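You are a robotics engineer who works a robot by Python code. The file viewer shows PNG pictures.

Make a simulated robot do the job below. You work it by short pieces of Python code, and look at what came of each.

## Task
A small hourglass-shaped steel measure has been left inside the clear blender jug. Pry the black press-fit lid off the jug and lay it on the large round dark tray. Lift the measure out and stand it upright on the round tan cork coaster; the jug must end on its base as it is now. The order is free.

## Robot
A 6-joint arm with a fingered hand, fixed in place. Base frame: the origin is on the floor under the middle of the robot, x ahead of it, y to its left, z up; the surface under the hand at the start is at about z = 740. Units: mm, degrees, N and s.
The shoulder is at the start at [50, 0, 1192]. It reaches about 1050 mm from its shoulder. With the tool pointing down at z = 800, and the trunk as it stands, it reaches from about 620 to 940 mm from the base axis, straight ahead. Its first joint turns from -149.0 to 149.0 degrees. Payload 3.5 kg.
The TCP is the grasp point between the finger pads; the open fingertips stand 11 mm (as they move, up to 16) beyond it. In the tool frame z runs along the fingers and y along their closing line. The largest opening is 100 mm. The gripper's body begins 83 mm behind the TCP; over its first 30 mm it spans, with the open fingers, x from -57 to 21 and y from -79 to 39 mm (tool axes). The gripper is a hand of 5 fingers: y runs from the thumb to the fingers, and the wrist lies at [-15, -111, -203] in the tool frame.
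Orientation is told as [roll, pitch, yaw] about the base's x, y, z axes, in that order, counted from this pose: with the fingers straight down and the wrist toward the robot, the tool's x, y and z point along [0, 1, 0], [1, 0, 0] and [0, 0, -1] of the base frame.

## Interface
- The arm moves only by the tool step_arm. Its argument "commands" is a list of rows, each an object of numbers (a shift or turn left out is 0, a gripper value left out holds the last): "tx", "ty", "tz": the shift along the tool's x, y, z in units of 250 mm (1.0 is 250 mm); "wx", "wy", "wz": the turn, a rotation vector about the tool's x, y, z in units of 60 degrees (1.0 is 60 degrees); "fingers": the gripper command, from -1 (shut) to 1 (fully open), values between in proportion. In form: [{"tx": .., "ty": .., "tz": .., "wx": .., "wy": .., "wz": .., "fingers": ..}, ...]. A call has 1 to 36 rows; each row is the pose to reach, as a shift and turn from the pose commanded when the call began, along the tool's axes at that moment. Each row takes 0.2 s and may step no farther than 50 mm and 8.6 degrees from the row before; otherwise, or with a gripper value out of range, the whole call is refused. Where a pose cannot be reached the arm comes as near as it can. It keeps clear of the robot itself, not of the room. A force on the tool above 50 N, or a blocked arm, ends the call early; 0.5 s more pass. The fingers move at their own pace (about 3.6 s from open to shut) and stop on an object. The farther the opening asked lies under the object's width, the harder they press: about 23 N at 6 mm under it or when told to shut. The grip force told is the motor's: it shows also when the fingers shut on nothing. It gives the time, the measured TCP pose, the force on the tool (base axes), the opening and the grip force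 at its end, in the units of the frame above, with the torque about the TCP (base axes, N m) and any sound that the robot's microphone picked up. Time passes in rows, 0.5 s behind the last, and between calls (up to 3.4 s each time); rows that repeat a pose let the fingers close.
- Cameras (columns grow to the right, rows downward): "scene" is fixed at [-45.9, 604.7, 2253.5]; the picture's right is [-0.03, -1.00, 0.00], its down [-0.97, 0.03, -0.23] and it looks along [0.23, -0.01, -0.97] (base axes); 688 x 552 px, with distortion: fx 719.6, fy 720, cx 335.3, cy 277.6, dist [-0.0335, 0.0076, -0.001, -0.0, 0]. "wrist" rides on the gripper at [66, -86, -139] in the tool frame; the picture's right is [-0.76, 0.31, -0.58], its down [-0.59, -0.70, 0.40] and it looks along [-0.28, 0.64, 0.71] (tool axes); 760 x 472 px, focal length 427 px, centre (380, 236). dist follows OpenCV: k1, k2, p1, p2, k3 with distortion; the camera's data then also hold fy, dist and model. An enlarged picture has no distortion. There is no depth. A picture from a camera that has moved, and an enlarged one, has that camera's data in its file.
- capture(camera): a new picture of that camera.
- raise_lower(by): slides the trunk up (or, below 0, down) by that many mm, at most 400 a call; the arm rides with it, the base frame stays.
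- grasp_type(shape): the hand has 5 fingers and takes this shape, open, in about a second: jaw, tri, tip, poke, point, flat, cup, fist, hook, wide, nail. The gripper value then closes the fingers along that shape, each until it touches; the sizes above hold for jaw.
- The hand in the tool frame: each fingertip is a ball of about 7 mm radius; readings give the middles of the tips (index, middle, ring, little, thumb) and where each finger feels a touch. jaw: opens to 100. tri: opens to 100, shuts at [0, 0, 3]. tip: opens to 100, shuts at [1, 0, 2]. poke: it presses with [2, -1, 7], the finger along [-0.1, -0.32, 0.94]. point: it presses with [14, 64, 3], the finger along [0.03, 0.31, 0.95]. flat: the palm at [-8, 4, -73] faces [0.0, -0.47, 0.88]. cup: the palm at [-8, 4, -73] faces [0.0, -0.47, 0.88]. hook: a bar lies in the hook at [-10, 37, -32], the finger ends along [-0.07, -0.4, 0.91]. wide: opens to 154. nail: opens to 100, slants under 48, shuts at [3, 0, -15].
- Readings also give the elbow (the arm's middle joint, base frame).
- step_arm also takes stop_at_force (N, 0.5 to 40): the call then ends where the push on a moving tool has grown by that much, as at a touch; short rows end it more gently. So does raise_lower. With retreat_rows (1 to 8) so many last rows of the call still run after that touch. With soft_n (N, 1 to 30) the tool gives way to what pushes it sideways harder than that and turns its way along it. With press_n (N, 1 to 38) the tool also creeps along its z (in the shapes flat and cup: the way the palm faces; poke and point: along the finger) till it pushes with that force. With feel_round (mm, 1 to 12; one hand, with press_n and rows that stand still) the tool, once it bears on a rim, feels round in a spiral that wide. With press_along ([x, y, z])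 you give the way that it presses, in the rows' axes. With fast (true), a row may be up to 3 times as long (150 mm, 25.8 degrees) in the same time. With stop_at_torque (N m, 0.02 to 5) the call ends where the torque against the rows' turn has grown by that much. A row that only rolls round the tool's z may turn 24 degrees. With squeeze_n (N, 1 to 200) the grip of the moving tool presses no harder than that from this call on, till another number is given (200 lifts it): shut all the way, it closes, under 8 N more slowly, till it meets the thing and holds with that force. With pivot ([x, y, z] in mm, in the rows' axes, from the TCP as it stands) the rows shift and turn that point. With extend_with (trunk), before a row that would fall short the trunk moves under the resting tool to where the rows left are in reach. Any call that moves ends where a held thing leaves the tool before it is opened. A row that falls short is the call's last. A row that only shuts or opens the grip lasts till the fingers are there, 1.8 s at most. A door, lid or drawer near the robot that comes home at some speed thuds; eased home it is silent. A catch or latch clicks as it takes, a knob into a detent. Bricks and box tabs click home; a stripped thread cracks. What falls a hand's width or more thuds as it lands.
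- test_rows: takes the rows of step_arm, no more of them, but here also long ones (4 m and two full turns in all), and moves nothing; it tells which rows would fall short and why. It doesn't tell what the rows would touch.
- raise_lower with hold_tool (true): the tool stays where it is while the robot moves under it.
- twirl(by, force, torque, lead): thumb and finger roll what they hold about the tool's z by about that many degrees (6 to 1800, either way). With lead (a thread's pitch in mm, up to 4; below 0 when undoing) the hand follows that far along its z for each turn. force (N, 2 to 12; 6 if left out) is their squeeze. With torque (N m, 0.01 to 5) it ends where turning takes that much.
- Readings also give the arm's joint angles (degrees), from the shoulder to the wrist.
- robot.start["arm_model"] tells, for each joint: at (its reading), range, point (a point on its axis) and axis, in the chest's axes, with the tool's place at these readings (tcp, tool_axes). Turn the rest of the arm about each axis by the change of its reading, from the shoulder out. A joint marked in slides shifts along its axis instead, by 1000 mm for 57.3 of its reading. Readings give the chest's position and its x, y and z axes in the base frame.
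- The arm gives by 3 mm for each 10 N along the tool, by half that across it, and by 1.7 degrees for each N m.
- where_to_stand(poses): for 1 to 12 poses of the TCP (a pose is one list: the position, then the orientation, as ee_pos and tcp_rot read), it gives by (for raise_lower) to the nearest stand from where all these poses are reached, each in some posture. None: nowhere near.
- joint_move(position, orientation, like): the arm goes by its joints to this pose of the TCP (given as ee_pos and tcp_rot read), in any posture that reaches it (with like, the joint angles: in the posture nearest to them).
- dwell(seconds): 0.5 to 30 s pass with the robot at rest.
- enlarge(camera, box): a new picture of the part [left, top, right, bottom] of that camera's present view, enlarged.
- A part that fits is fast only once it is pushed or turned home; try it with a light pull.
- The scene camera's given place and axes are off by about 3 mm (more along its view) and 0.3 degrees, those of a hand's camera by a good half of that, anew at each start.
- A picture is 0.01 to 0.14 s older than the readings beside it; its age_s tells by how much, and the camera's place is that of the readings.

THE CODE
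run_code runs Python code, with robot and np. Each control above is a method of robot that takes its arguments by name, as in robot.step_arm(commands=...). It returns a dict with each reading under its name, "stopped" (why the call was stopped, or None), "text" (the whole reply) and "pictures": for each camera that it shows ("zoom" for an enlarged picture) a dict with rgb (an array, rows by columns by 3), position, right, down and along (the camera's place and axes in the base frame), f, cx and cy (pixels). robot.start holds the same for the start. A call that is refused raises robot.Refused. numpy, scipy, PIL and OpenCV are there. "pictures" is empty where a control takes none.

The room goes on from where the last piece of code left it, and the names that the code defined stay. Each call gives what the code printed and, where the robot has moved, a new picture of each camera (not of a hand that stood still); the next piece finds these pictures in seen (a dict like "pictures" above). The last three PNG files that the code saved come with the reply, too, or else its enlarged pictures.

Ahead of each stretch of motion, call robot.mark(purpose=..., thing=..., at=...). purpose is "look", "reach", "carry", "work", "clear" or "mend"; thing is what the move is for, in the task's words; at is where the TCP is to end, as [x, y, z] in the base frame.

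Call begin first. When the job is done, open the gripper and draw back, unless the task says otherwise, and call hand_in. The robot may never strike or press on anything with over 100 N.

Request:
begin()

```text
The code runs in /workdir/runs/start0.
clock: 0.0
ee_pos: [740.6, 115.4, 1238.7]
tcp_rot: [0.0, -0.1, 0.0]
ft_force: [0.7, 0.3, 0.2]
wrist_torque: [0.01, 0.02, -0.01]
gripper_width: 99.9
grip_force: 0.1
shape: jaw
fingertips: [[6.4, 54.4, -0.2], [-10.9, 56.4, 4.0], [-28.1, 57.0, -0.4], [-43.4, 53.7, -20.8], [-0.4, -58.1, 2.4]]
joint angles: [-9.7, 113.1, 0.0, 9.2, -6.0, -76.5, 9.2]
elbow: [540.7, 86.2, 1404.6]
trunk travel left (down, up): [-687.0, 23.0]
chest position: [-0.5, 2.6, 1191.9]
chest axes: [[1.0, 0.0, 0.0005], [0.0, 1.0, -0.0009], [-0.0005, 0.0009, 1.0]]
at 0 s; pictures: scene, wrist
```

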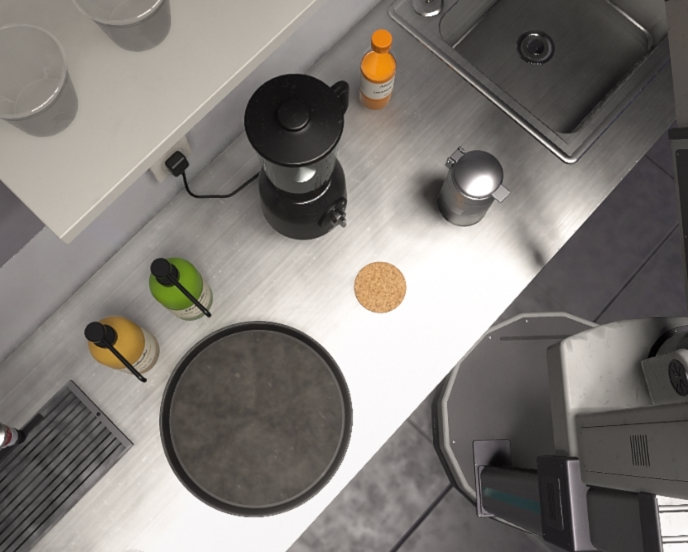

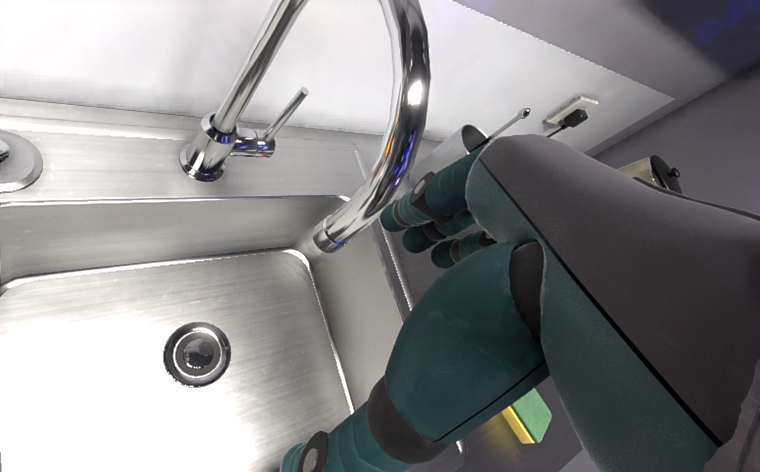

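```python
import json
s=robot.start
for k,v in s.items():
    if k!='pictures': print(k,':',v)
for c,p in s['pictures'].items():
    print(c,{k:v for k,v in p.items() if k!='rgb'})
r=robot.enlarge(camera='scene',box=[220,55,400,255])
print({k:v for k,v in r['pictures']['zoom'].items() if k!='rgb'}, r['pictures']['zoom']['rgb'].shape)
z1=r['pictures']['zoom']
```

```text
stopped : None
text : clock: 0.0
ee_pos: [740.6, 115.4, 1238.7]
tcp_rot: [0.0, -0.1, 0.0]
ft_force: [0.7, 0.3, 0.2]
wrist_torque: [0.01, 0.02, -0.01]
gripper_width: 99.9
grip_force: 0.1
shape: jaw
fingertips: [[6.4, 54.4, -0.2], [-10.9, 56.4, 4.0], [-28.1, 57.0, -0.4], [-43.4, 53.7, -20.8], [-0.4, -58.1, 2.4]]
joint angles: [-9.7, 113.1, 0.0, 9.2, -6.0, -76.5, 9.2]
elbow: [540.7, 86.2, 1404.6]
trunk travel left (down, up): [-687.0, 23.0]
chest position: [-0.5, 2.6, 1191.9]
chest axes: [[1.0, 0.0, 0.0005], [0.0, 1.0, -0.0009], [-0.0005, 0.0009, 1.0]]
clock : 0.0
ee_pos : [740.6, 115.4, 1238.7]
tcp_rot : [0.0, -0.1, 0.0]
ft_force : [0.7, 0.3, 0.2]
wrist_torque : [0.01, 0.02, -0.01]
gripper_width : 99.9
grip_force : 0.1
shape : jaw
fingertips : [[6.4, 54.4, -0.2], [-10.9, 56.4, 4.0], [-28.1, 57.0, -0.4], [-43.4, 53.7, -20.8], [-0.4, -58.1, 2.4]]
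joint angles : [-9.7, 113.1, 0.0, 9.2, -6.0, -76.5, 9.2]
elbow : [540.7, 86.2, 1404.6]
trunk travel left (down, up) : [-687.0, 23.0]
chest position : [-0.5, 2.6, 1191.9]
chest axes : [[1.0, 0.0, 0.0005], [0.0, 1.0, -0.0009], [-0.0005, 0.0009, 1.0]]
arm_model : {'at': [-9.74, 113.05, 0.0, 9.19, -6.01, -76.52, 9.21], 'range': [[-147.0, 147.0], [38.0, 138.0], [0.0, 0.0], [0.0, 19.0], [-164.0, 164.0], [-115.0, 115.0], [-172.0, 172.0]], 'point': [[50.6, -1.0, -129.7], [50.6, -1.1, 0.3], [377.2, 54.9, 141.1], [540.8, 82.9, 211.7], [540.8, 82.9, 211.7], [631.5, 98.4, 250.8], [670.6, 98.5, 198.9]], 'axis': [[-0.0005, 0.0009, -1.0], [0.1692, -0.9856, -0.001], [0.0, 0.0, 0.0], [0.9071, 0.1554, 0.3912], [0.9071, 0.1554, 0.3912], [0.128, -0.9872, 0.0953], [0.6015, 0.0008, -0.7989]], 'slides': [False, False, False, True, False, False, False], 'tcp': [742.6, 113.6, 47.8], 'tool_axes': [[-0.0001, 1.0, 0.001], [1.0, 0.0001, -0.0004], [-0.0004, 0.001, -1.0]]}
scene {'position': array([ -45.9,  604.7, 2253.5]), 'right': array([-0.0272, -0.9996,  0.    ]), 'down': array([-0.9734,  0.0265, -0.2276]), 'along': array([ 0.2275, -0.0062, -0.9738]), 'f': 719.6, 'cx': 335.3, 'cy': 277.6, 'fy': 720.0, 'dist': array([-0.0335,  0.0076, -0.001 , -0.    ,  0.    ]), 'model': 'radial', 'age_s': 0.118}
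wrist {'position': array([ 656.1,  181.7, 1379.5]), 'right': array([ 0.3054, -0.757 ,  0.5778]), 'down': array([-0.7031, -0.5884, -0.3993]), 'along': array([ 0.6423, -0.2843, -0.7118]), 'f': 426.9, 'cx': 380.0, 'cy': 236.0, 'age_s': 0.12}
{'position': array([ -45.9,  604.7, 2253.5]), 'right': array([-0.0272, -0.9996,  0.    ]), 'down': array([-0.9734,  0.0265, -0.2276]), 'along': array([ 0.2275, -0.0062, -0.9738]), 'f': 1965.4, 'cx': 413.3, 'cy': 609.4, 'age_s': 0.118} (548, 688, 3)
at 0 s; pictures: 002_zoom.png
```

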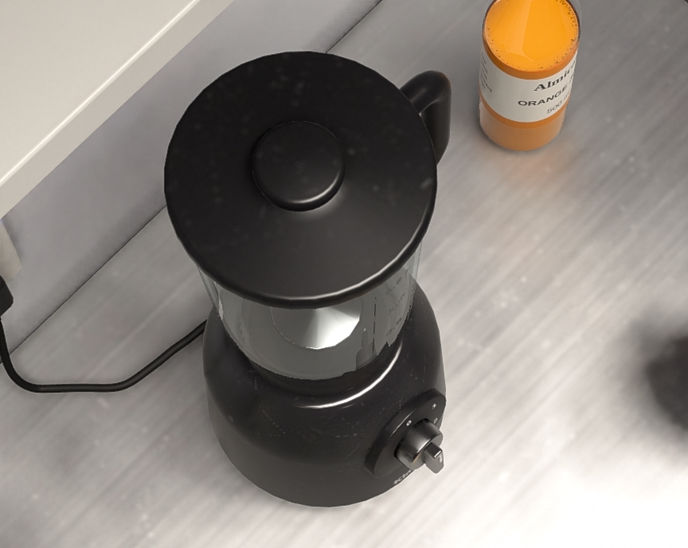

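```python
from PIL import Image
def zoom(cam,box,name):
    r=robot.enlarge(camera=cam,box=box)
    p=r['pictures']['zoom']
    Image.fromarray(p['rgb']).save(name)
    print(name,{k:v for k,v in p.items() if k in('f','cx','cy')},p['rgb'].shape)
    return p
z2=zoom('scene',[245,140,360,245],'z2.png')
z3=zoom('scene',[235,68,360,172],'z3.png')
z4=zoom('scene',[140,240,440,530],'z4.png')
```

```text
z2.png {'f': 3752.3, 'cx': 515.3, 'cy': 717.8} (548, 688, 3)
z3.png {'f': 3773.2, 'cx': 542.7, 'cy': 1101.3} (548, 688, 3)
z4.png {'f': 1351.1, 'cx': 429.7, 'cy': 70.4} (548, 688, 3)
at 0 s; pictures: z2.png, z3.png, z4.png
```

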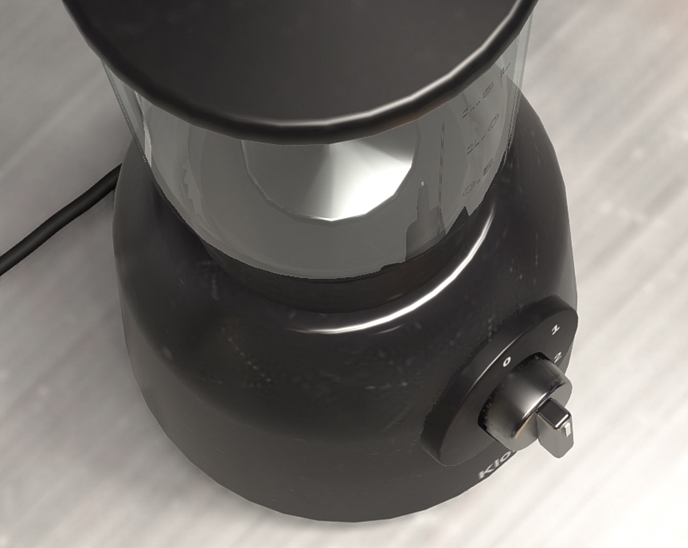

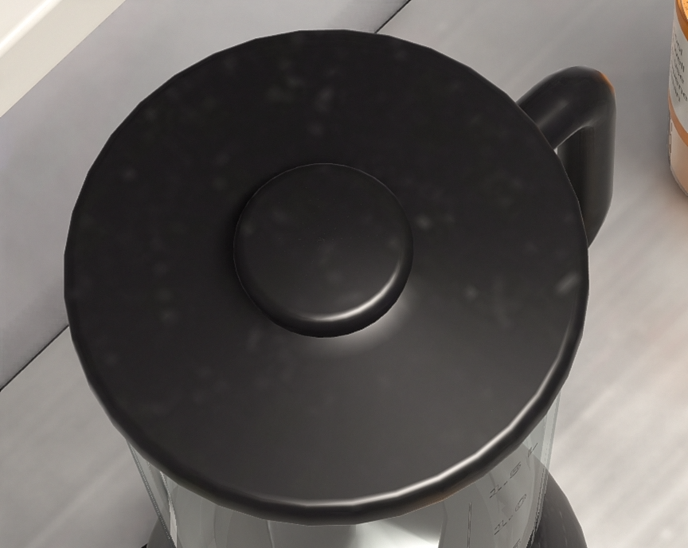

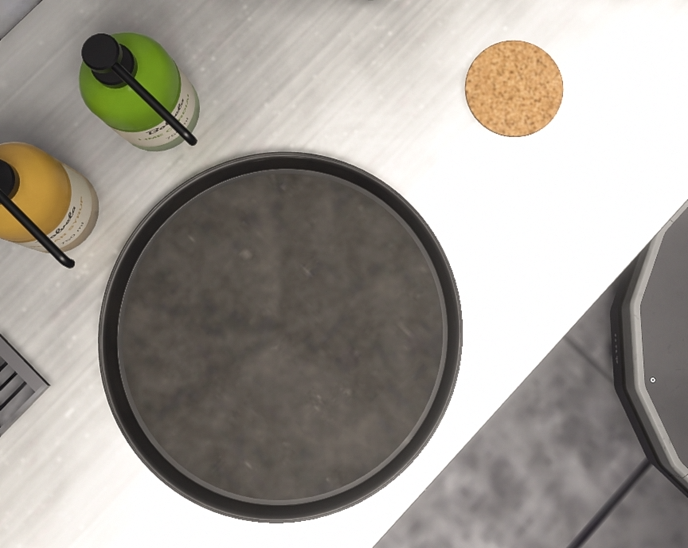

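```python
import cv2
from scipy.spatial.transform import Rotation as Rot
np.set_printoptions(precision=2,suppress=True)
def ray(p,u,v):
    if 'dist' in p:
        K=np.array([[p['f'],0,p['cx']],[0,p.get('fy',p['f']),p['cy']],[0,0,1]])
        x,y=cv2.undistortPoints(np.array([[[u,v]]],float),K,np.array(p['dist']))[0,0]
    else:
        x=(u-p['cx'])/p['f'];y=(v-p['cy'])/p['f']
    d=x*np.array(p['right'])+y*np.array(p['down'])+np.array(p['along'])
    return np.array(p['position'],float),d/np.linalg.norm(d)
def onz(p,u,v,z):
    o,d=ray(p,u,v);return o+d*(z-o[2])/d[2]
def proj(p,X):
    X=np.atleast_2d(X)-np.array(p['position'])
    c=np.stack([X@np.array(p['right']),X@np.array(p['down']),X@np.array(p['along'])],1)
    if 'dist' in p:
        K=np.array([[p['f'],0,p['cx']],[0,p.get('fy',p['f']),p['cy']],[0,0,1]])
        return cv2.projectPoints(c,np.zeros(3),np.zeros(3),K,np.array(p['dist']))[0][:,0]
    return np.stack([p['f']*c[:,0]/c[:,2]+p['cx'],p['f']*c[:,1]/c[:,2]+p['cy']],1)
def tri(*obs):
    A=np.zeros((3,3));b=np.zeros(3);rs=[]
    for p,u,v in obs:
        o,d=ray(p,u,v);M=np.eye(3)-np.outer(d,d);A+=M;b+=M@o;rs.append((o,M))
    X=np.linalg.solve(A,b)
    return X,[round(float(np.linalg.norm(M@(X-o))),1) for o,M in rs]
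S0=s['pictures']['scene'];W0=s['pictures']['wrist']
print(tri((S0,535,46),(W0,197,354)))
z5=zoom('scene',[380,0,688,200],'z5.png')
z6=zoom('wrist',[0,80,300,320],'z6.png')
z7=zoom('scene',[420,290,688,552],'z7.png')
```

```text
(array([844.18, 112.25, 751.07]), [3.1, 3.1])
z5.png {'f': 1586.6, 'cx': -98.8, 'cy': 629.4} (548, 688, 3)
z6.png {'f': 839.5, 'cx': 747.3, 'cy': 306.8} (472, 760, 3)
z7.png {'f': 1484.1, 'cx': -51.5, 'cy': -25.7} (548, 688, 3)
at 0 s; pictures: z5.png, z6.png, z7.png
```

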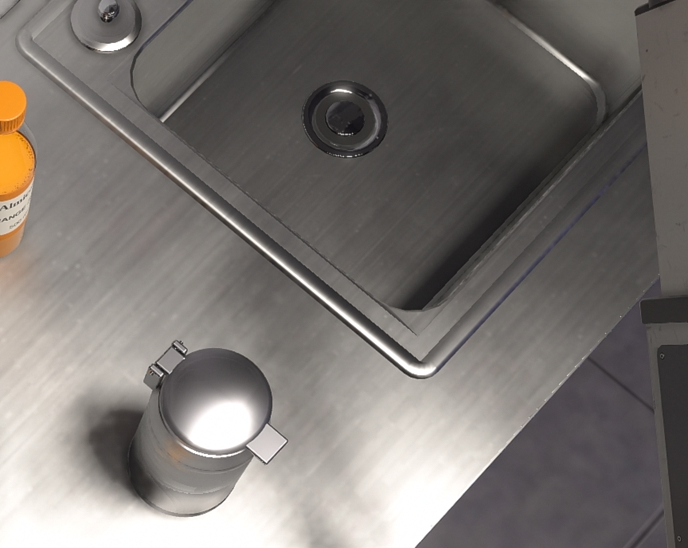

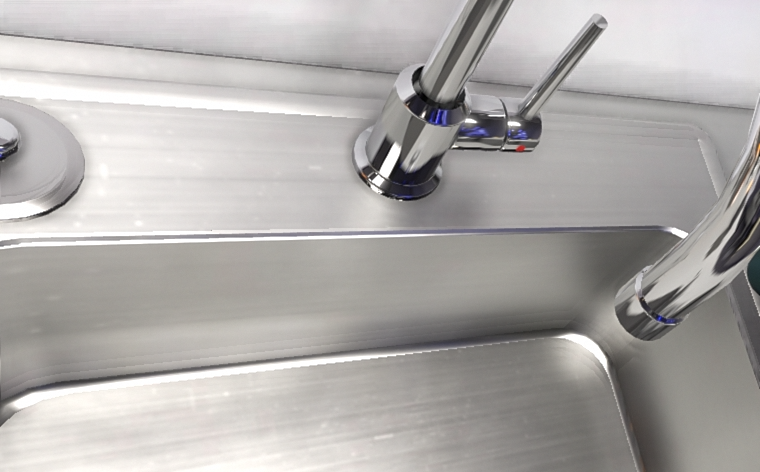

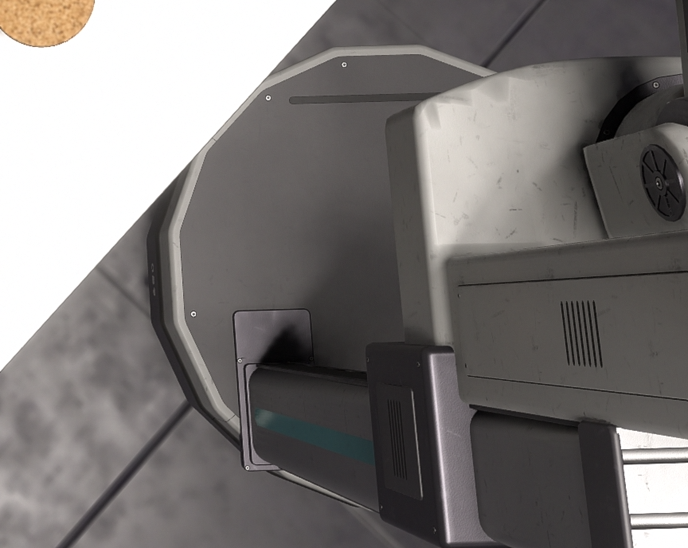

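```python
from scipy.optimize import least_squares
def circ(p,pts,z):
    P=np.array([onz(p,u,v,z)[:2] for u,v in pts])
    A=np.c_[2*P,np.ones(len(P))];b=(P**2).sum(1)
    c=np.linalg.lstsq(A,b,rcond=None)[0]
    R=np.sqrt(c[2]+c[0]**2+c[1]**2)
    return np.array([c[0],c[1],R,np.std(np.linalg.norm(P-c[:2],axis=1))])
for z in (860,880,900,920,940):
    print(z,circ(z5,[(70,20),(141,20),(105,54),(82,46),(129,45),(134,0),(76,0)],z),circ(z6,[(0,96),(40,107),(72,130),(86,165),(75,195),(40,216),(0,222)],z))
for z in (900,910,920):
    print('coaster',z,circ(z4,[(465,89),(563,89),(514,40),(514,137)],z))
    print('tray',z,circ(z4,[(99,337),(463,337),(281,151),(279,523)],z+20))
    print('base',z,circ(z2,[(135,380),(160,425),(190,462),(240,497),(295,517),(355,522),(415,513),(470,487),(520,450)],z))
for z in (1150,1200,1220,1240,1260,1280):
    print('lid',z,circ(z3,[(64,275),(320,30),(589,280),(330,525),(140,95),(510,105),(135,452),(525,447)],z),circ(z3,[(234,250),(413,250),(323,163),(323,337)],z))
```

```text
860 [893.38 376.88  36.26   0.9 ] [877.32 406.08  39.28   0.23]
880 [879.9  380.15  35.74   0.89] [868.81 397.44  37.77   0.22]
900 [866.42 383.42  35.22   0.88] [860.29 388.8   36.26   0.21]
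920 [852.94 386.69  34.7    0.86] [851.77 380.16  34.74   0.2 ]
940 [839.46 389.96  34.18   0.85] [843.26 371.52  33.23   0.2 ]
coaster 900 [249.33 510.18  50.59   0.34]
tray 900 [  9.87 747.29 176.76   0.35]
base 900 [433.71 654.47  86.5    0.31]
coaster 910 [247.15 510.88  50.22   0.33]
tray 910 [  9.45 746.22 175.43   0.35]
base 910 [430.16 654.1   85.86   0.3 ]
coaster 920 [244.97 511.58  49.84   0.33]
tray 920 [  9.03 745.15 174.11   0.34]
base 920 [426.62 653.73  85.22   0.3 ]
lid 1150 [482.5  659.24  84.43   1.35] [491.04 659.6   29.15   0.77]
lid 1200 [458.56 656.77  80.61   1.29] [466.71 657.11  27.83   0.73]
lid 1220 [448.98 655.78  79.08   1.27] [456.98 656.12  27.3    0.72]
lid 1240 [439.4  654.8   77.55   1.24] [447.25 655.12  26.77   0.7 ]
lid 1260 [429.83 653.81  76.02   1.22] [437.52 654.13  26.25   0.69]
lid 1280 [420.25 652.82  74.49   1.19] [427.78 653.13  25.72   0.68]
at 0 s; pictures: none, as the robot has not moved
```

```python
zc=910
a=onz(S0,286,552,zc);b=onz(S0,672,130,zc);print('front',a,b)
t=(b-a)/np.linalg.norm(b-a);n=np.array([-t[1],t[0],0]);print(t,n,a@n)
for uv in [(0,372),(100,273),(243,135),(380,3)]:
    X=onz(S0,*uv,zc);print('wall',X,X@n,X@t)
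X=onz(z1,10,345,zc);print(X@n);X=onz(z1,165,207,zc);print(X@n)
print('blender',np.array([430,654,0])@n,np.array([430,654,0])@t)
for z in (1300,1400,1500,1600,1700):
    print(z,[(round(onz(S0,*uv,z)@n),round(onz(S0,*uv,z)@t)) for uv in [(62,236),(310,0),(0,180)]])
z8=zoom('scene',[0,0,330,280],'z8.png')
z9=zoom('wrist',[250,0,600,300],'z9.png')
am=s['arm_model']
def fk(q,chest=np.array([-0.5,2.6,1191.9])):
    pts=np.array(am['point'],float);ax=np.array(am['axis'],float)
    tcp=np.array(am['tcp'],float);R=np.array(am['tool_axes'],float).T
    for i in range(7):
        d=q[i]-am['at'][i]
        if np.linalg.norm(ax[i])<.5: continue
        if am['slides'][i]:
            sh=ax[i]*d*1000/57.3;pts[i+1:]+=sh;tcp=tcp+sh
        else:
            Q=Rot.from_rotvec(ax[i]*np.radians(d)).as_matrix();o=pts[i].copy()
            pts[i+1:]=(pts[i+1:]-o)@Q.T+o;ax[i+1:]=ax[i+1:]@Q.T;tcp=Q@(tcp-o)+o;R=Q@R
    return tcp+chest,R,pts+chest
print(fk(s['joint angles']))
```

```text
front [-228.06  696.92  910.  ] [556.47 -95.61 910.  ]
[ 0.7  -0.71  0.  ] [0.71 0.7  0.  ] 328.212070473632
wall [ 103.2  1229.31  910.  ] 938.1716410843733 -801.0558473313431
wall [ 289.24 1049.1   910.  ] 943.6145642052243 -542.0997759148734
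wall [567.51 773.88 910.  ] 947.7546349427164 -150.7431004057637
wall [860.85 485.46 910.  ] 953.3214745941661 260.60314634808253
957.0722097957828
952.7141016166003
blender 765.6899723989649 -162.2802087984623
1300 [(861, -520), (870, -18), (988, -527)]
1400 [(812, -514), (820, -65), (925, -520)]
1500 [(763, -508), (770, -111), (863, -513)]
1600 [(714, -502), (720, -158), (801, -506)]
1700 [(665, -496), (670, -204), (738, -500)]
z8.png {'f': 1394.3, 'cx': 677.4, 'cy': 542.7} (548, 688, 3)
z9.png {'f': 671.6, 'cx': 309.2, 'cy': 371.3} (472, 760, 3)
(array([ 742.36,  115.78, 1240.42]), array([[ 0.,  1.,  0.],
       [ 1., -0.,  0.],
       [ 0.,  0., -1.]]), array([[  50.1 ,    1.6 , 1062.2 ],
       [  50.1 ,    1.5 , 1192.2 ],
       [ 376.62,   57.25, 1333.29],
       [ 540.18,   85.13, 1404.03],
       [ 540.33,   85.15, 1404.1 ],
       [ 631.01,  100.58, 1443.28],
       [ 670.17,  100.68, 1391.43]]))
at 0 s; pictures: z8.png, z9.png
```

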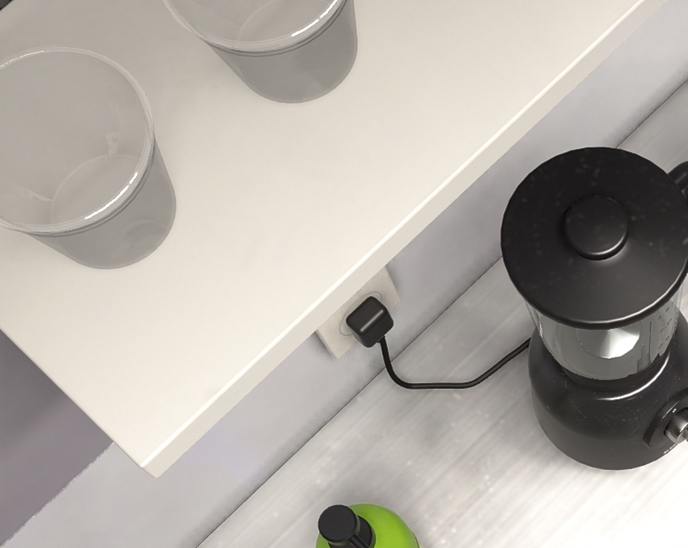

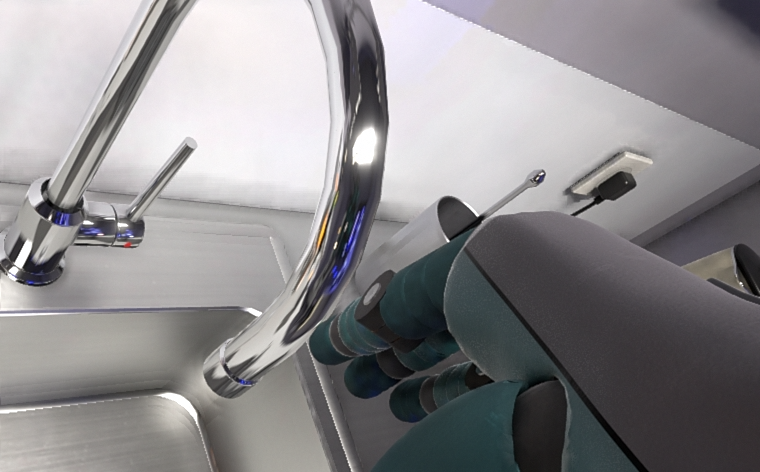

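```python
from scipy.spatial.transform import Slerp
from scipy.interpolate import PchipInterpolator, CubicSpline
R0=np.array([[0,1,0],[1,0,0],[0,0,-1.]]).T
def Rm(rpy): return Rot.from_euler('xyz',rpy,degrees=True).as_matrix()@R0
def rpy(R): return Rot.from_matrix(R@R0.T).as_euler('xyz',degrees=True)
nn=np.array([1,1,0])/2**.5;tt=np.array([1,-1,0])/2**.5
Rs=Rm(s['tcp_rot']);ps=np.array(s['ee_pos'])
camT={k:Rs.T@np.array(W0[k]) for k in('right','down','along')};camT['position']=Rs.T@(W0['position']-ps)
print(camT)
def vcam(p,R):
    d={k:R@camT[k] for k in('right','down','along')};d['position']=np.array(p)+R@camT['position'];d.update(f=426.9,cx=380,cy=236);return d
cmd={'p':ps.copy(),'R':Rs.copy(),'g':1.0}
last=s
def ik(p,R,q0=None,chest=None):
    chest=np.array(last['chest position']) if chest is None else np.array(chest)
    q0=np.array(last['joint angles'] if q0 is None else q0,float)
    idx=[0,1,3,4,5,6]
    def f(x):
        q=np.zeros(7);q[idx]=x
        P,Q,_=fk(q,chest)
        return np.r_[P-p,Rot.from_matrix(Q@R.T).as_rotvec()*300]
    r=least_squares(f,q0[idx]);q=np.zeros(7);q[idx]=r.x
    return q
def torows(poses,p0=None,Rr=None):
    p0=cmd['p'] if p0 is None else p0;Rr=cmd['R'] if Rr is None else Rr
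    rows=[]
    for p,R,g in poses:
        d=Rr.T@(np.array(p)-p0)/250;w=np.degrees(Rot.from_matrix(Rr.T@R).as_rotvec())/60
        row=dict(tx=float(d[0]),ty=float(d[1]),tz=float(d[2]),wx=float(w[0]),wy=float(w[1]),wz=float(w[2]))
        if g is not None: row['fingers']=float(g)
        rows.append(row)
    return rows
def path(wps,v=35,w=6.5,ease=True,nmin=2):
    # wps: (p,R,g) ; smooth curve through them from the commanded pose
    P=[cmd['p']]+[np.array(x[0],float) for x in wps];RR=[cmd['R']]+[x[1] for x in wps]
    T=[0]
    for i in range(1,len(P)):
        T.append(T[-1]+max(np.linalg.norm(P[i]-P[i-1])/v,np.degrees(Rot.from_matrix(RR[i]@RR[i-1].T).magnitude())/w,1e-3))
    T=np.array(T);fp=PchipInterpolator(T,np.array(P))
    fr=PchipInterpolator(T,np.array([Rot.from_matrix(R@RR[0].T).as_rotvec() for R in RR]))
    N=max(int(np.ceil(T[-1]))+(2 if ease else 0),nmin)
    sp=np.ones(N)
    if ease and N>=4: sp[0]=sp[-1]=.35;sp[1]=sp[-2]=.72
    u=np.cumsum(sp)/sp.sum()*T[-1]
    out=[]
    for x in u:
        i=min(np.searchsorted(T,x-1e-9),len(T)-1)
        out.append((fp(x),Rot.from_rotvec(fr(x)).as_matrix()@RR[0],wps[max(i-1,0)][2]))
    return out
def show(r):
    print({k:r.get(k) for k in r if k not in('pictures','text','chest axes','elbow')})
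def run(poses,quiet=False,**kw):
    global last
    for i in range(0,len(poses),36):
        ch=poses[i:i+36]
        r=robot.step_arm(commands=torows(ch),**kw);last=r
        if r['stopped']:
            cmd['p']=np.array(r['ee_pos']);cmd['R']=Rm(r['tcp_rot']);break
        cmd['p']=np.array(ch[-1][0],float);cmd['R']=ch[-1][1]
    if not quiet: show(r)
    return r
def G(wd): return wd/50-1
for p,e in [((440,440,1290),(0,-25,65)),((430,420,1290),(0,-30,70)),((450,450,1300),(0,-30,75))]:
    R=Rm(e);c=vcam(p,R);print(p,e,c['position'],ik(np.array(p),R))
    print(' blender',proj(c,[[430,654,1278],[430,654,1080],[430,654,910]]).round().tolist())
    for z in (1400,1500,1600,1700):
        print('  shelf',z,proj(c,[onz(S0,62,236,z),onz(S0,186,118,z),onz(S0,310,0,z),onz(S0,310,0,z)+tt*200]).round().tolist())
```

```text
{'right': array([-0.76,  0.31, -0.58]), 'down': array([-0.59, -0.7 ,  0.4 ]), 'along': array([-0.28,  0.64,  0.71]), 'position': array([  66.3 ,  -84.25, -140.95])}
(440, 440, 1290) (0, -25, 65) [ 322.47  344.83 1382.13] [-39.06 119.32   0.    -0.04  25.78 -62.49 -25.5 ]
 blender [[269.0, 96.0], [149.0, 265.0], [78.0, 366.0]]
  shelf 1400 [[75.0, -345.0], [270.0, -152.0], [490.0, 65.0], [684.0, 257.0]]
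  shelf 1500 [[67.0, -630.0], [299.0, -406.0], [561.0, -153.0], [827.0, 102.0]]
  shelf 1600 [[51.0, -1208.0], [357.0, -928.0], [707.0, -603.0], [1130.0, -227.0]]
  shelf 1700 [[2.0, -3017.0], [546.0, -2603.0], [1190.0, -2087.0], [2203.0, -1393.0]]
(430, 420, 1290) (0, -30, 70) [ 318.64  307.89 1369.94] [-34.92 118.72   0.    -1.51  36.85 -61.8  -34.92]
 blender [[285.0, 124.0], [165.0, 282.0], [86.0, 386.0]]
  shelf 1400 [[140.0, -216.0], [292.0, -76.0], [482.0, 98.0], [669.0, 269.0]]
  shelf 1500 [[155.0, -397.0], [322.0, -257.0], [533.0, -81.0], [777.0, 120.0]]
  shelf 1600 [[179.0, -687.0], [372.0, -553.0], [619.0, -377.0], [965.0, -141.0]]
  shelf 1700 [[223.0, -1229.0], [466.0, -1118.0], [790.0, -964.0], [1379.0, -714.0]]
(450, 450, 1300) (0, -30, 75) [ 348.83  328.61 1379.94] [-34.95 117.23   0.     1.04  41.43 -63.42 -39.8 ]
 blender [[279.0, 147.0], [154.0, 310.0], [73.0, 415.0]]
  shelf 1400 [[158.0, -183.0], [298.0, -56.0], [491.0, 121.0], [707.0, 318.0]]
  shelf 1500 [[173.0, -356.0], [328.0, -239.0], [546.0, -72.0], [837.0, 148.0]]
  shelf 1600 [[196.0, -630.0], [376.0, -536.0], [638.0, -395.0], [1081.0, -170.0]]
  shelf 1700 [[239.0, -1129.0], [467.0, -1102.0], [825.0, -1052.0], [1695.0, -971.0]]
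at 0 s; pictures: none, as the robot has not moved
```

```python
import itertools
Rg=Rm((0,0,60));pg=np.array([430,654,1320.])
res=[]
def vis(c,X,m=15):
    X=np.atleast_2d(X);uv=proj(c,X);ok=((X-c['position'])@c['along']>0)
    ins=ok&(uv[:,0]>m)&(uv[:,0]<760-m)&(uv[:,1]>m)&(uv[:,1]<472-m)
    hand=(uv[:,0]>375)&(uv[:,1]>np.interp(uv[:,0],[375,500,760],[205,125,205]))
    return ins&~hand
for p in [(480,470,1280),(500,500,1280),(520,480,1280),(460,500,1290),(540,440,1280)]:
  p=np.array(p,float)
  for ro,pi,ya in itertools.product(range(-30,41,10),range(-50,-9,5),range(50,121,10)):
    R=Rm((ro,pi,ya));c=vcam(p,R)
    if not vis(c,[[430,654,1285],[430,654,1070],[500,620,1260],[360,680,1260]]).all(): continue
    ok=True
    for z in (1400,1500,1600):
        X=[nn*950+tt*tq+[0,0,z] for tq in (-450,-350,-250,-150)]
        ok&=vis(c,X).any()
    if not ok: continue
    cost=np.degrees(Rot.from_matrix(R@Rs.T).magnitude()+Rot.from_matrix(R@Rg.T).magnitude())
    res.append((cost,tuple(p),(ro,pi,ya)))
res.sort()
for cst,p,e in res[:15]: print(round(cst),p,e,ik(np.array(p),Rm(e)))
```

```text
130 (np.float64(460.0), np.float64(500.0), np.float64(1290.0)) (-20, -25, 90) [-41.64 115.7    0.     2.65  32.67 -58.97 -52.62]
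133 (np.float64(460.0), np.float64(500.0), np.float64(1290.0)) (-20, -30, 90) [-40.66 114.38   0.     1.89  37.86 -54.81 -55.11]
135 (np.float64(460.0), np.float64(500.0), np.float64(1290.0)) (-10, -45, 80) [-38.95 109.77   0.    -0.02  53.14 -42.45 -56.58]
137 (np.float64(460.0), np.float64(500.0), np.float64(1290.0)) (-30, -30, 90) [-44.05 114.19   0.     0.57  28.45 -46.43 -54.12]
137 (np.float64(460.0), np.float64(500.0), np.float64(1290.0)) (-20, -35, 90) [-39.79 112.85   0.     1.18  43.65 -50.72 -58.32]
137 (np.float64(480.0), np.float64(470.0), np.float64(1280.0)) (-20, -35, 90) [-35.31 111.9    0.     0.83  48.16 -53.04 -62.85]
137 (np.float64(460.0), np.float64(500.0), np.float64(1290.0)) (-10, -35, 90) [-36.82 112.34   0.     2.62  51.5  -59.2  -57.98]
141 (np.float64(460.0), np.float64(500.0), np.float64(1290.0)) (-20, -40, 90) [-39.05 111.12   0.     0.53  50.2  -46.82 -62.4 ]
141 (np.float64(480.0), np.float64(470.0), np.float64(1280.0)) (-20, -40, 90) [-34.52 110.1    0.     0.23  54.83 -49.57 -66.94]
142 (np.float64(460.0), np.float64(500.0), np.float64(1290.0)) (-10, -40, 90) [-36.05 110.65   0.     1.98  57.68 -55.89 -61.97]
142 (np.float64(480.0), np.float64(470.0), np.float64(1280.0)) (-10, -40, 90) [-31.75 109.61   0.     1.77  61.05 -58.83 -65.47]
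146 (np.float64(480.0), np.float64(470.0), np.float64(1280.0)) (0, -50, 80) [-30.9  105.74   0.     0.61  73.15 -52.05 -67.33]
146 (np.float64(460.0), np.float64(500.0), np.float64(1290.0)) (0, -40, 90) [-33.67 109.61   0.     3.54  64.07 -64.33 -60.46]
147 (np.float64(460.0), np.float64(500.0), np.float64(1290.0)) (-20, -25, 100) [-38.53 114.76   0.     3.72  43.5  -65.58 -63.8 ]
147 (np.float64(480.0), np.float64(470.0), np.float64(1280.0)) (-20, -25, 100) [-34.35 113.87   0.     3.4   46.66 -67.66 -67.41]
at 0 s; pictures: none, as the robot has not moved
```

```python
def check(poses,every=1,q0=None,chest=None):
    q=last['joint angles'] if q0 is None else q0
    for i,(p,R,g) in enumerate(poses):
        q=ik(p,R,q,chest)
        if i%every==0 or i==len(poses)-1: print(i,np.round(p),rpy(R).round(),q.round(1))
    return q
p1=np.array([470,495,1300.]);R1=Rm((-15,-33,87))
mid=Slerp([0,1],Rot.from_matrix([Rs,R1]))(0.5).as_matrix()
ps1=path([((640,325,1285),mid,None),(p1,R1,None)],v=38,w=7)
check(ps1,2)
print(robot.test_rows(commands=torows(ps1))['text'])
print('handle',onz(z3,590,85,1230),'bottle',onz(S0,376,95,910),onz(S0,381,38,1100),onz(S0,381,38,1130))
```

```text
0 [ 737.  128. 1242.] [ 0. -1.  2.] [-10.5 113.3   0.    8.8  -5.1 -75.5   8. ]
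2 [ 716.  186. 1257.] [ 1. -6. 12.] [-14.2 114.5   0.    7.6  -0.1 -71.4   2.1]
4 [ 685.  250. 1272.] [  2. -12.  25.] [-18.3 115.6   0.    6.4   6.4 -66.9  -5.8]
6 [ 649.  311. 1283.] [  0. -18.  37.] [-22.4 116.    0.    5.2  13.7 -62.8 -14.8]
8 [ 608.  367. 1290.] [ -2. -23.  50.] [-26.4 115.8   0.    4.2  21.8 -59.3 -25.1]
10 [ 559.  420. 1296.] [ -6. -28.  64.] [-30.8 115.5   0.    3.3  30.1 -57.  -36.1]
12 [ 503.  470. 1299.] [-12. -32.  79.] [-35.6 114.9   0.    2.6  38.3 -55.8 -47.6]
14 [ 470.  495. 1300.] [-15. -33.  87.] [-38.4 114.4   0.    2.3  42.5 -55.6 -53.8]
every row is in reach
fingertips at the last pose, as now bent (base frame): [[468.0, 542.0, 1330.0], [486.0, 542.0, 1332.0], [501.0, 537.0, 1339.0], [509.0, 520.0, 1357.0], [470.0, 447.0, 1268.0]]
handle [ 502.97  575.68 1230.  ] bottle [648.13 502.67 910.  ] [ 661.46  503.56 1100.  ] [ 643.06  506.19 1130.  ]
at 0 s; pictures: scene, wrist
```

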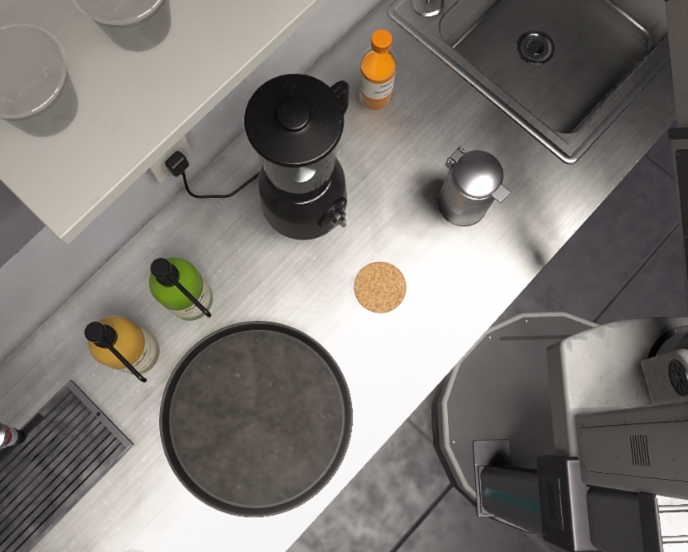

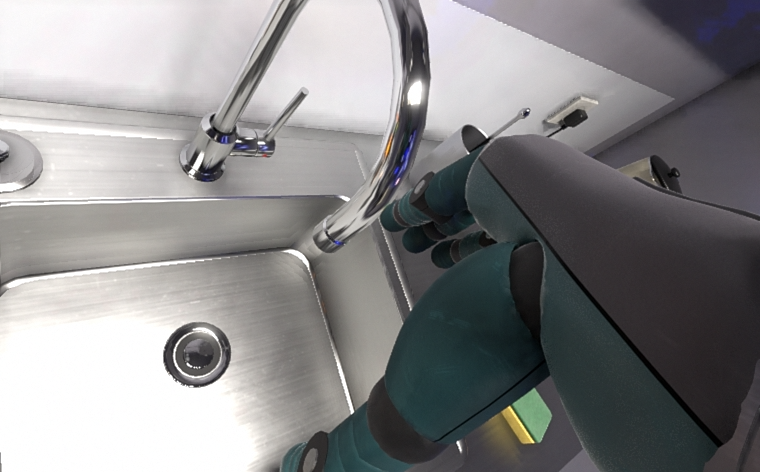

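```python
robot.mark(purpose='reach',thing='black press-fit lid',at=p1.tolist())
r=run(ps1)
```

```text
{'stopped': None, 'clock': 3.5, 'ee_pos': [470.4, 495.5, 1301.8], 'tcp_rot': [-15.1, -33.0, 87.0], 'ft_force': [0.1, 0.8, -0.9], 'wrist_torque': [0.01, 0.0, -0.03], 'gripper_width': 99.9, 'grip_force': 0.1, 'shape': 'jaw', 'fingertips': [[6.4, 54.4, -0.2], [-10.9, 56.4, 4.0], [-28.1, 57.0, -0.4], [-43.4, 53.7, -20.8], [-0.4, -58.1, 2.4]], 'joint angles': [-38.2, 114.6, 0.0, 2.4, 42.5, -55.8, -53.7], "joints allow a turn about the tool's z of": [180.0, -110.0], 'trunk travel left (down, up)': [-687.0, 23.0], 'chest position': [-1.2, 1.2, 1191.3]}
at 4 s; pictures: scene, wrist
```

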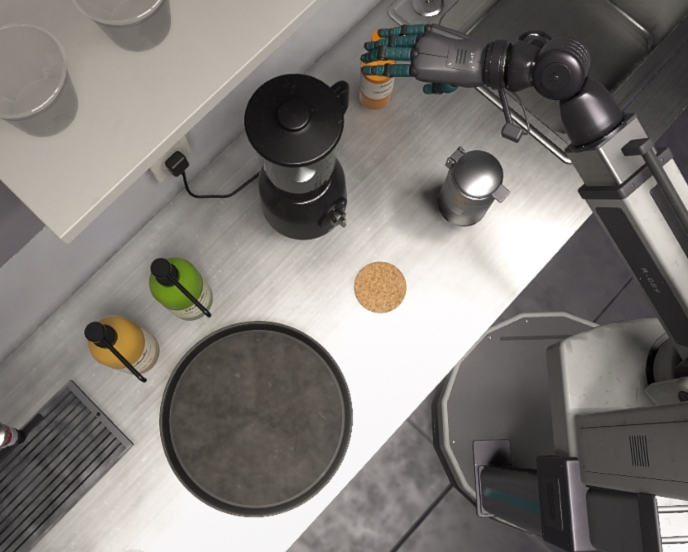

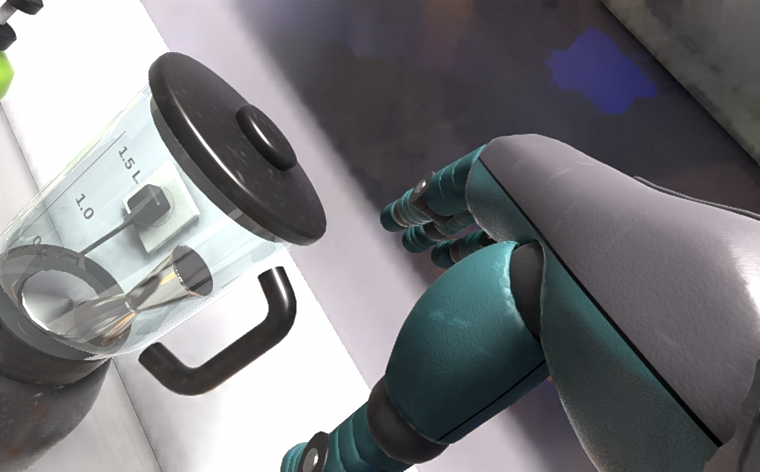

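```python
W1=seen['wrist'];S1=seen['scene'];r1=r
a1=zoom('wrist',[0,200,260,400],'a1.png')
a2=zoom('wrist',[110,40,370,270],'a2.png')
a3=zoom('scene',[345,0,605,170],'a3.png')
def onplane(p,u,v,nrm,d):
    o,dd=ray(p,u,v);return o+dd*(d-o@nrm)/(dd@nrm)
for uv in [(601,0),(680,82),(759,163)]: print(onplane(W1,*uv,nn,950))
print(tri((W1,148,207),(S0,176,163)))
```

```text
a1.png {'f': 1007.4, 'cx': 896.8, 'cy': 85.0} (472, 760, 3)
a2.png {'f': 876.0, 'cx': 667.3, 'cy': 402.2} (472, 760, 3)
a3.png {'f': 1887.9, 'cx': -25.6, 'cy': 748.9} (548, 688, 3)
[ 549.68  793.82 1590.33]
[ 627.63  715.88 1589.89]
[ 695.77  647.73 1590.06]
(array([ 444.64,  872.28, 1064.73]), [2.2, 2.2])
at 4 s; pictures: a1.png, a2.png, a3.png
```

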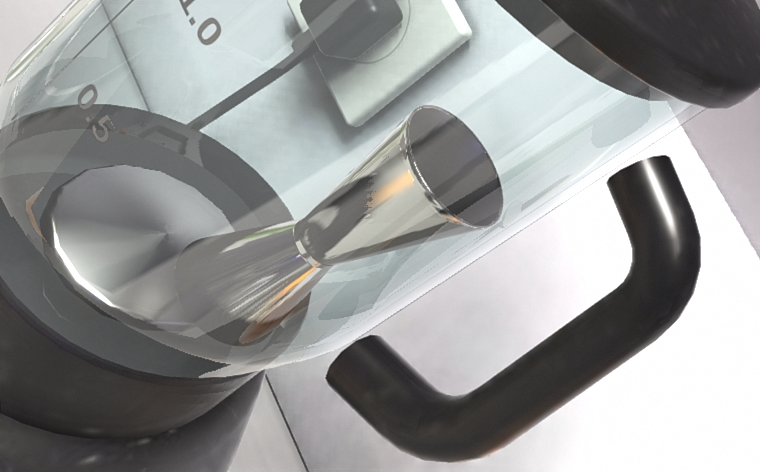

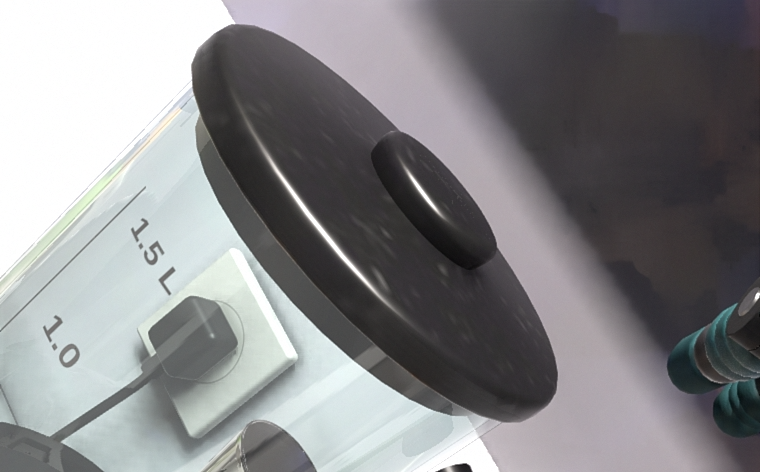

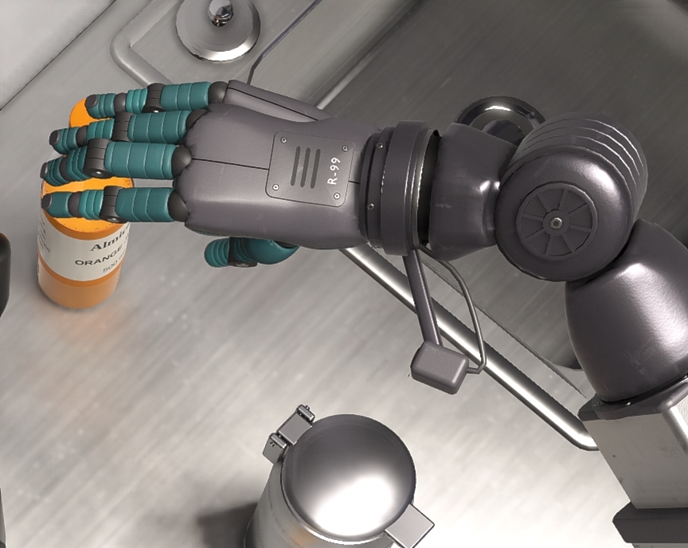

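```python
def ring(c,R,ax=(0,0,1),N=120):
    ax=np.array(ax,float);ax/=np.linalg.norm(ax);u=np.cross(ax,[0,1,0.01]);u/=np.linalg.norm(u);v=np.cross(ax,u)
    th=np.linspace(0,2*np.pi,N)
    return np.array(c)+R*(np.outer(np.cos(th),u)+np.outer(np.sin(th),v))
def cdist(p,pts,X):
    uv=proj(p,X);cnt=uv.astype(np.float32).reshape(-1,1,2)
    out=[]
    A=uv[:-1];B=uv[1:]
    for q in np.array(pts,float):
        tq=np.clip(((q-A)*(B-A)).sum(1)/(((B-A)**2).sum(1)+1e-12),0,1)
        d=np.linalg.norm(A+tq[:,None]*(B-A)-q,axis=1).min()
        out.append(d*(1 if cv2.pointPolygonTest(cnt,(float(q[0]),float(q[1])),False)<0 else -1))
    return np.array(out)
def rect(p,target,f=1400,size=(900,900)):
    # level virtual view toward the target
    o=np.array(p['position']);al=np.array(target,float)-o;al/=np.linalg.norm(al)
    ri=np.cross(al,[0,0,1]);ri/=np.linalg.norm(ri);do=np.cross(al,ri)
    q=dict(position=o,right=ri,down=do,along=al,f=f,cx=size[0]/2,cy=size[1]/2)
    u,v=np.meshgrid(np.arange(size[0]),np.arange(size[1]))
    X=o+((u.ravel()-q['cx'])/f)[:,None]*ri+((v.ravel()-q['cy'])/f)[:,None]*do+al
    uv=proj(p,X).reshape(size[1],size[0],2).astype(np.float32)
    q['rgb']=cv2.remap(p['rgb'],uv[...,0],uv[...,1],cv2.INTER_CUBIC);return q
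def gam(im,g=0.6): return (255*(im/255.)**g).astype(np.uint8)
b1=rect(a2,[430,654,1255],1250,(1000,600));Image.fromarray(gam(b1['rgb'])).save('b1.png')
a4=robot.enlarge(camera='wrist',box=[60,235,230,350])['pictures']['zoom'];Image.fromarray(a4['rgb']).save('a4.png')
a5=robot.enlarge(camera='wrist',box=[215,92,320,182])['pictures']['zoom'];Image.fromarray(gam(a5['rgb'])).save('a5.png')
```

```text
at 4 s; pictures: b1.png, a4.png, a5.png
```

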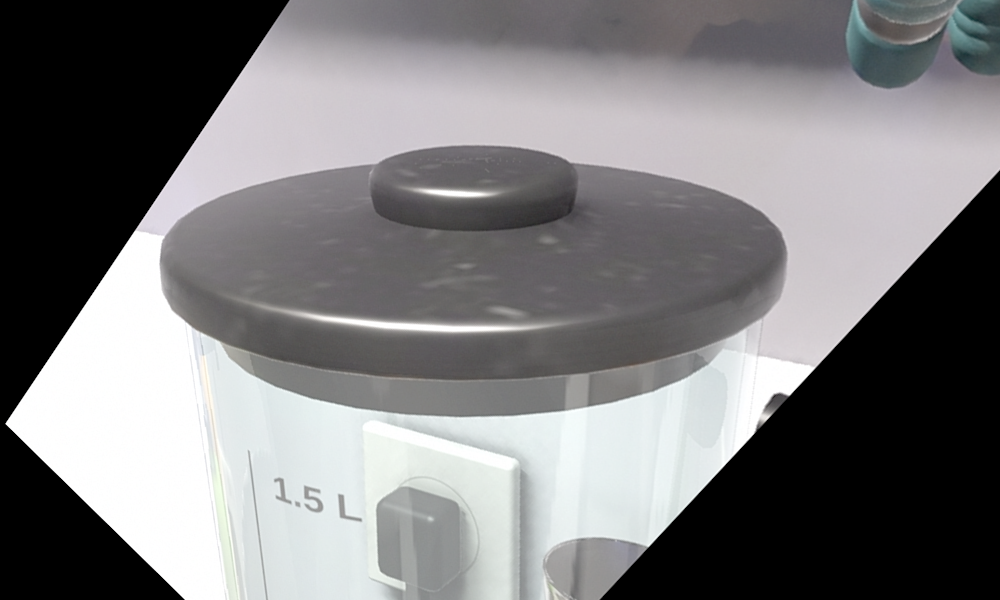

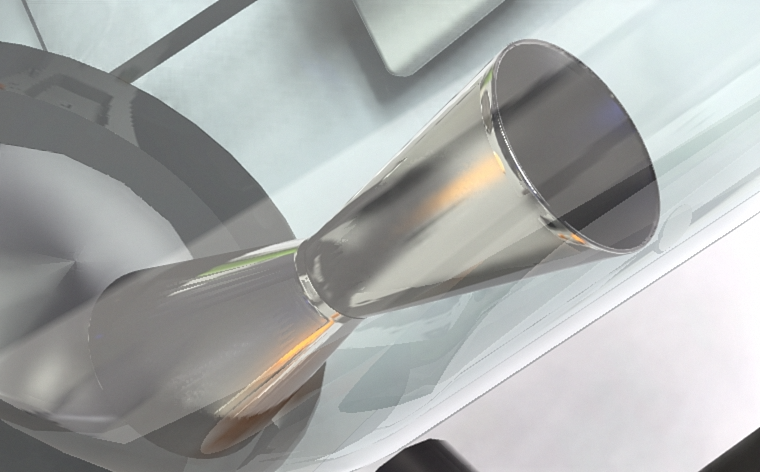

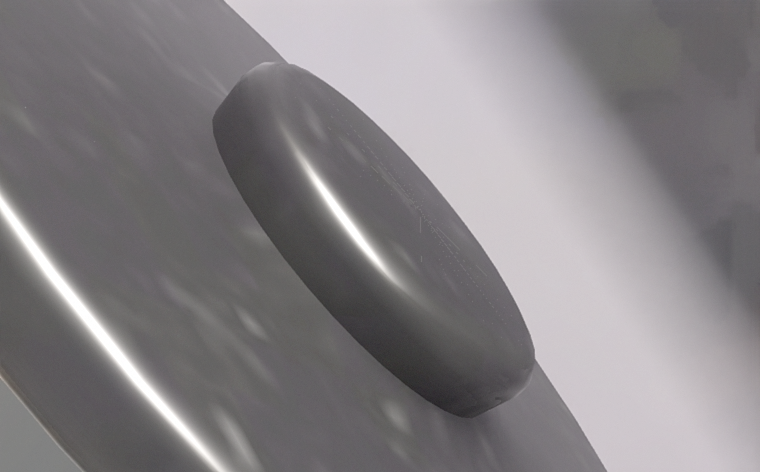

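```python
def hull_dist(p,pts,X):
    uv=proj(p,X).astype(np.float32);h=cv2.convexHull(uv)
    return np.array([-cv2.pointPolygonTest(h,(float(a),float(b)),True) for a,b in pts])
lidS=[(64,275),(320,30),(589,280),(330,525),(140,95),(510,105),(135,452),(525,447)]
lidW=[(160,262),(787,262),(473,379),(300,361),(650,361),(200,331),(750,325),(250,186),(700,189),(185,216),(765,219)]
def f(x):
    X=np.r_[ring([x[0],x[1],x[2]],x[4]-1),ring([x[0],x[1],x[3]],x[4])]
    return np.r_[hull_dist(z3,lidS,X)*.29,hull_dist(b1,lidW,X)*.25]
o=least_squares(f,[430,654,1250,1262,76],diff_step=1e-4);print('lid',o.x,o.fun)
knS=[(234,250),(413,250),(323,163),(323,337)]
knW=[(369,182),(578,182),(473,145),(473,230),(385,217),(562,217),(400,155),(548,156)]
def f(x):
    X=np.r_[ring([x[0],x[1],x[2]],x[4]-1),ring([x[0],x[1],x[3]-2],x[4]),ring([x[0],x[1],x[3]],x[4]-3)]
    return np.r_[hull_dist(z3,knS,X)*.29,hull_dist(b1,knW,X)*.25]
o2=least_squares(f,[430,654,1270,1280,26],diff_step=1e-4);print('knob',o2.x,o2.fun)
cx_,cy_=o.x[:2]
o3=least_squares(lambda x:cdist(b1,[(473,416),(225,355),(718,355),(300,393),(650,392)],ring([cx_,cy_,x[0]],x[1])),[1238,63]);print('plug',o3.x,o3.fun)
def rayaxis(p,u,v):
    o_,d=ray(p,u,v);k=((np.array([cx_,cy_])-o_[:2])@d[:2])/(d[:2]@d[:2]);X=o_+k*d
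    return round(np.linalg.norm(X[:2]-[cx_,cy_]),1),round(X[2],1)
print('jug outer',[rayaxis(b1,*uv) for uv in [(188,330),(762,320),(222,598),(752,440)]],[rayaxis(a4,*uv) for uv in [(759,213),(400,448)]])
o4=least_squares(lambda x:np.r_[cdist(a1,[(42,215),(60,181),(115,164),(170,175),(215,205),(60,268),(110,313),(165,331)],ring(x[:3],x[3]))*.4,cdist(z2,[(243,145),(265,196),(330,221),(395,195),(418,125)],ring(x[:3],x[3]))*.33],[430,654,1090,30]);print('hub',o4.x,o4.fun)
print('apex',rayaxis(a4,75,261))
b2=rect(a1,[440,654,1150],1250,(800,800));Image.fromarray(b2['rgb']).save('b2.png')
```

```text
lid [ 423.8   653.13 1264.78 1274.12   74.33] [-1.05  0.51 -0.08 -1.33  1.84 -1.26 -0.27  1.04  0.56  0.16  0.19 -0.43
  0.05  0.55 -0.04  0.83 -0.38  0.08 -1.03]
knob [ 424.03  652.8  1280.54 1289.97   25.02] [-0.25 -0.14  1.03 -1.13  0.96 -0.57  0.25  0.14  0.46 -0.08  0.02 -0.72]
plug [1252.64   63.26] [ 0.67  1.62 -2.09 -0.5   0.31]
jug outer [(np.float64(69.7), np.float64(1254.3)), (np.float64(69.4), np.float64(1255.8)), (np.float64(66.9), np.float64(1181.4)), (np.float64(69.1), np.float64(1224.7))] [(np.float64(66.7), np.float64(1200.6)), (np.float64(61.8), np.float64(1115.9))]
hub [ 423.86  652.36 1085.13   30.21] [ 1.88  1.78  0.58  0.52  0.19  0.24  0.45  0.98 -0.32 -1.45 -3.17 -2.88
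 -1.25]
apex (np.float64(0.2), np.float64(1090.8))
at 4 s; pictures: b2.png
```

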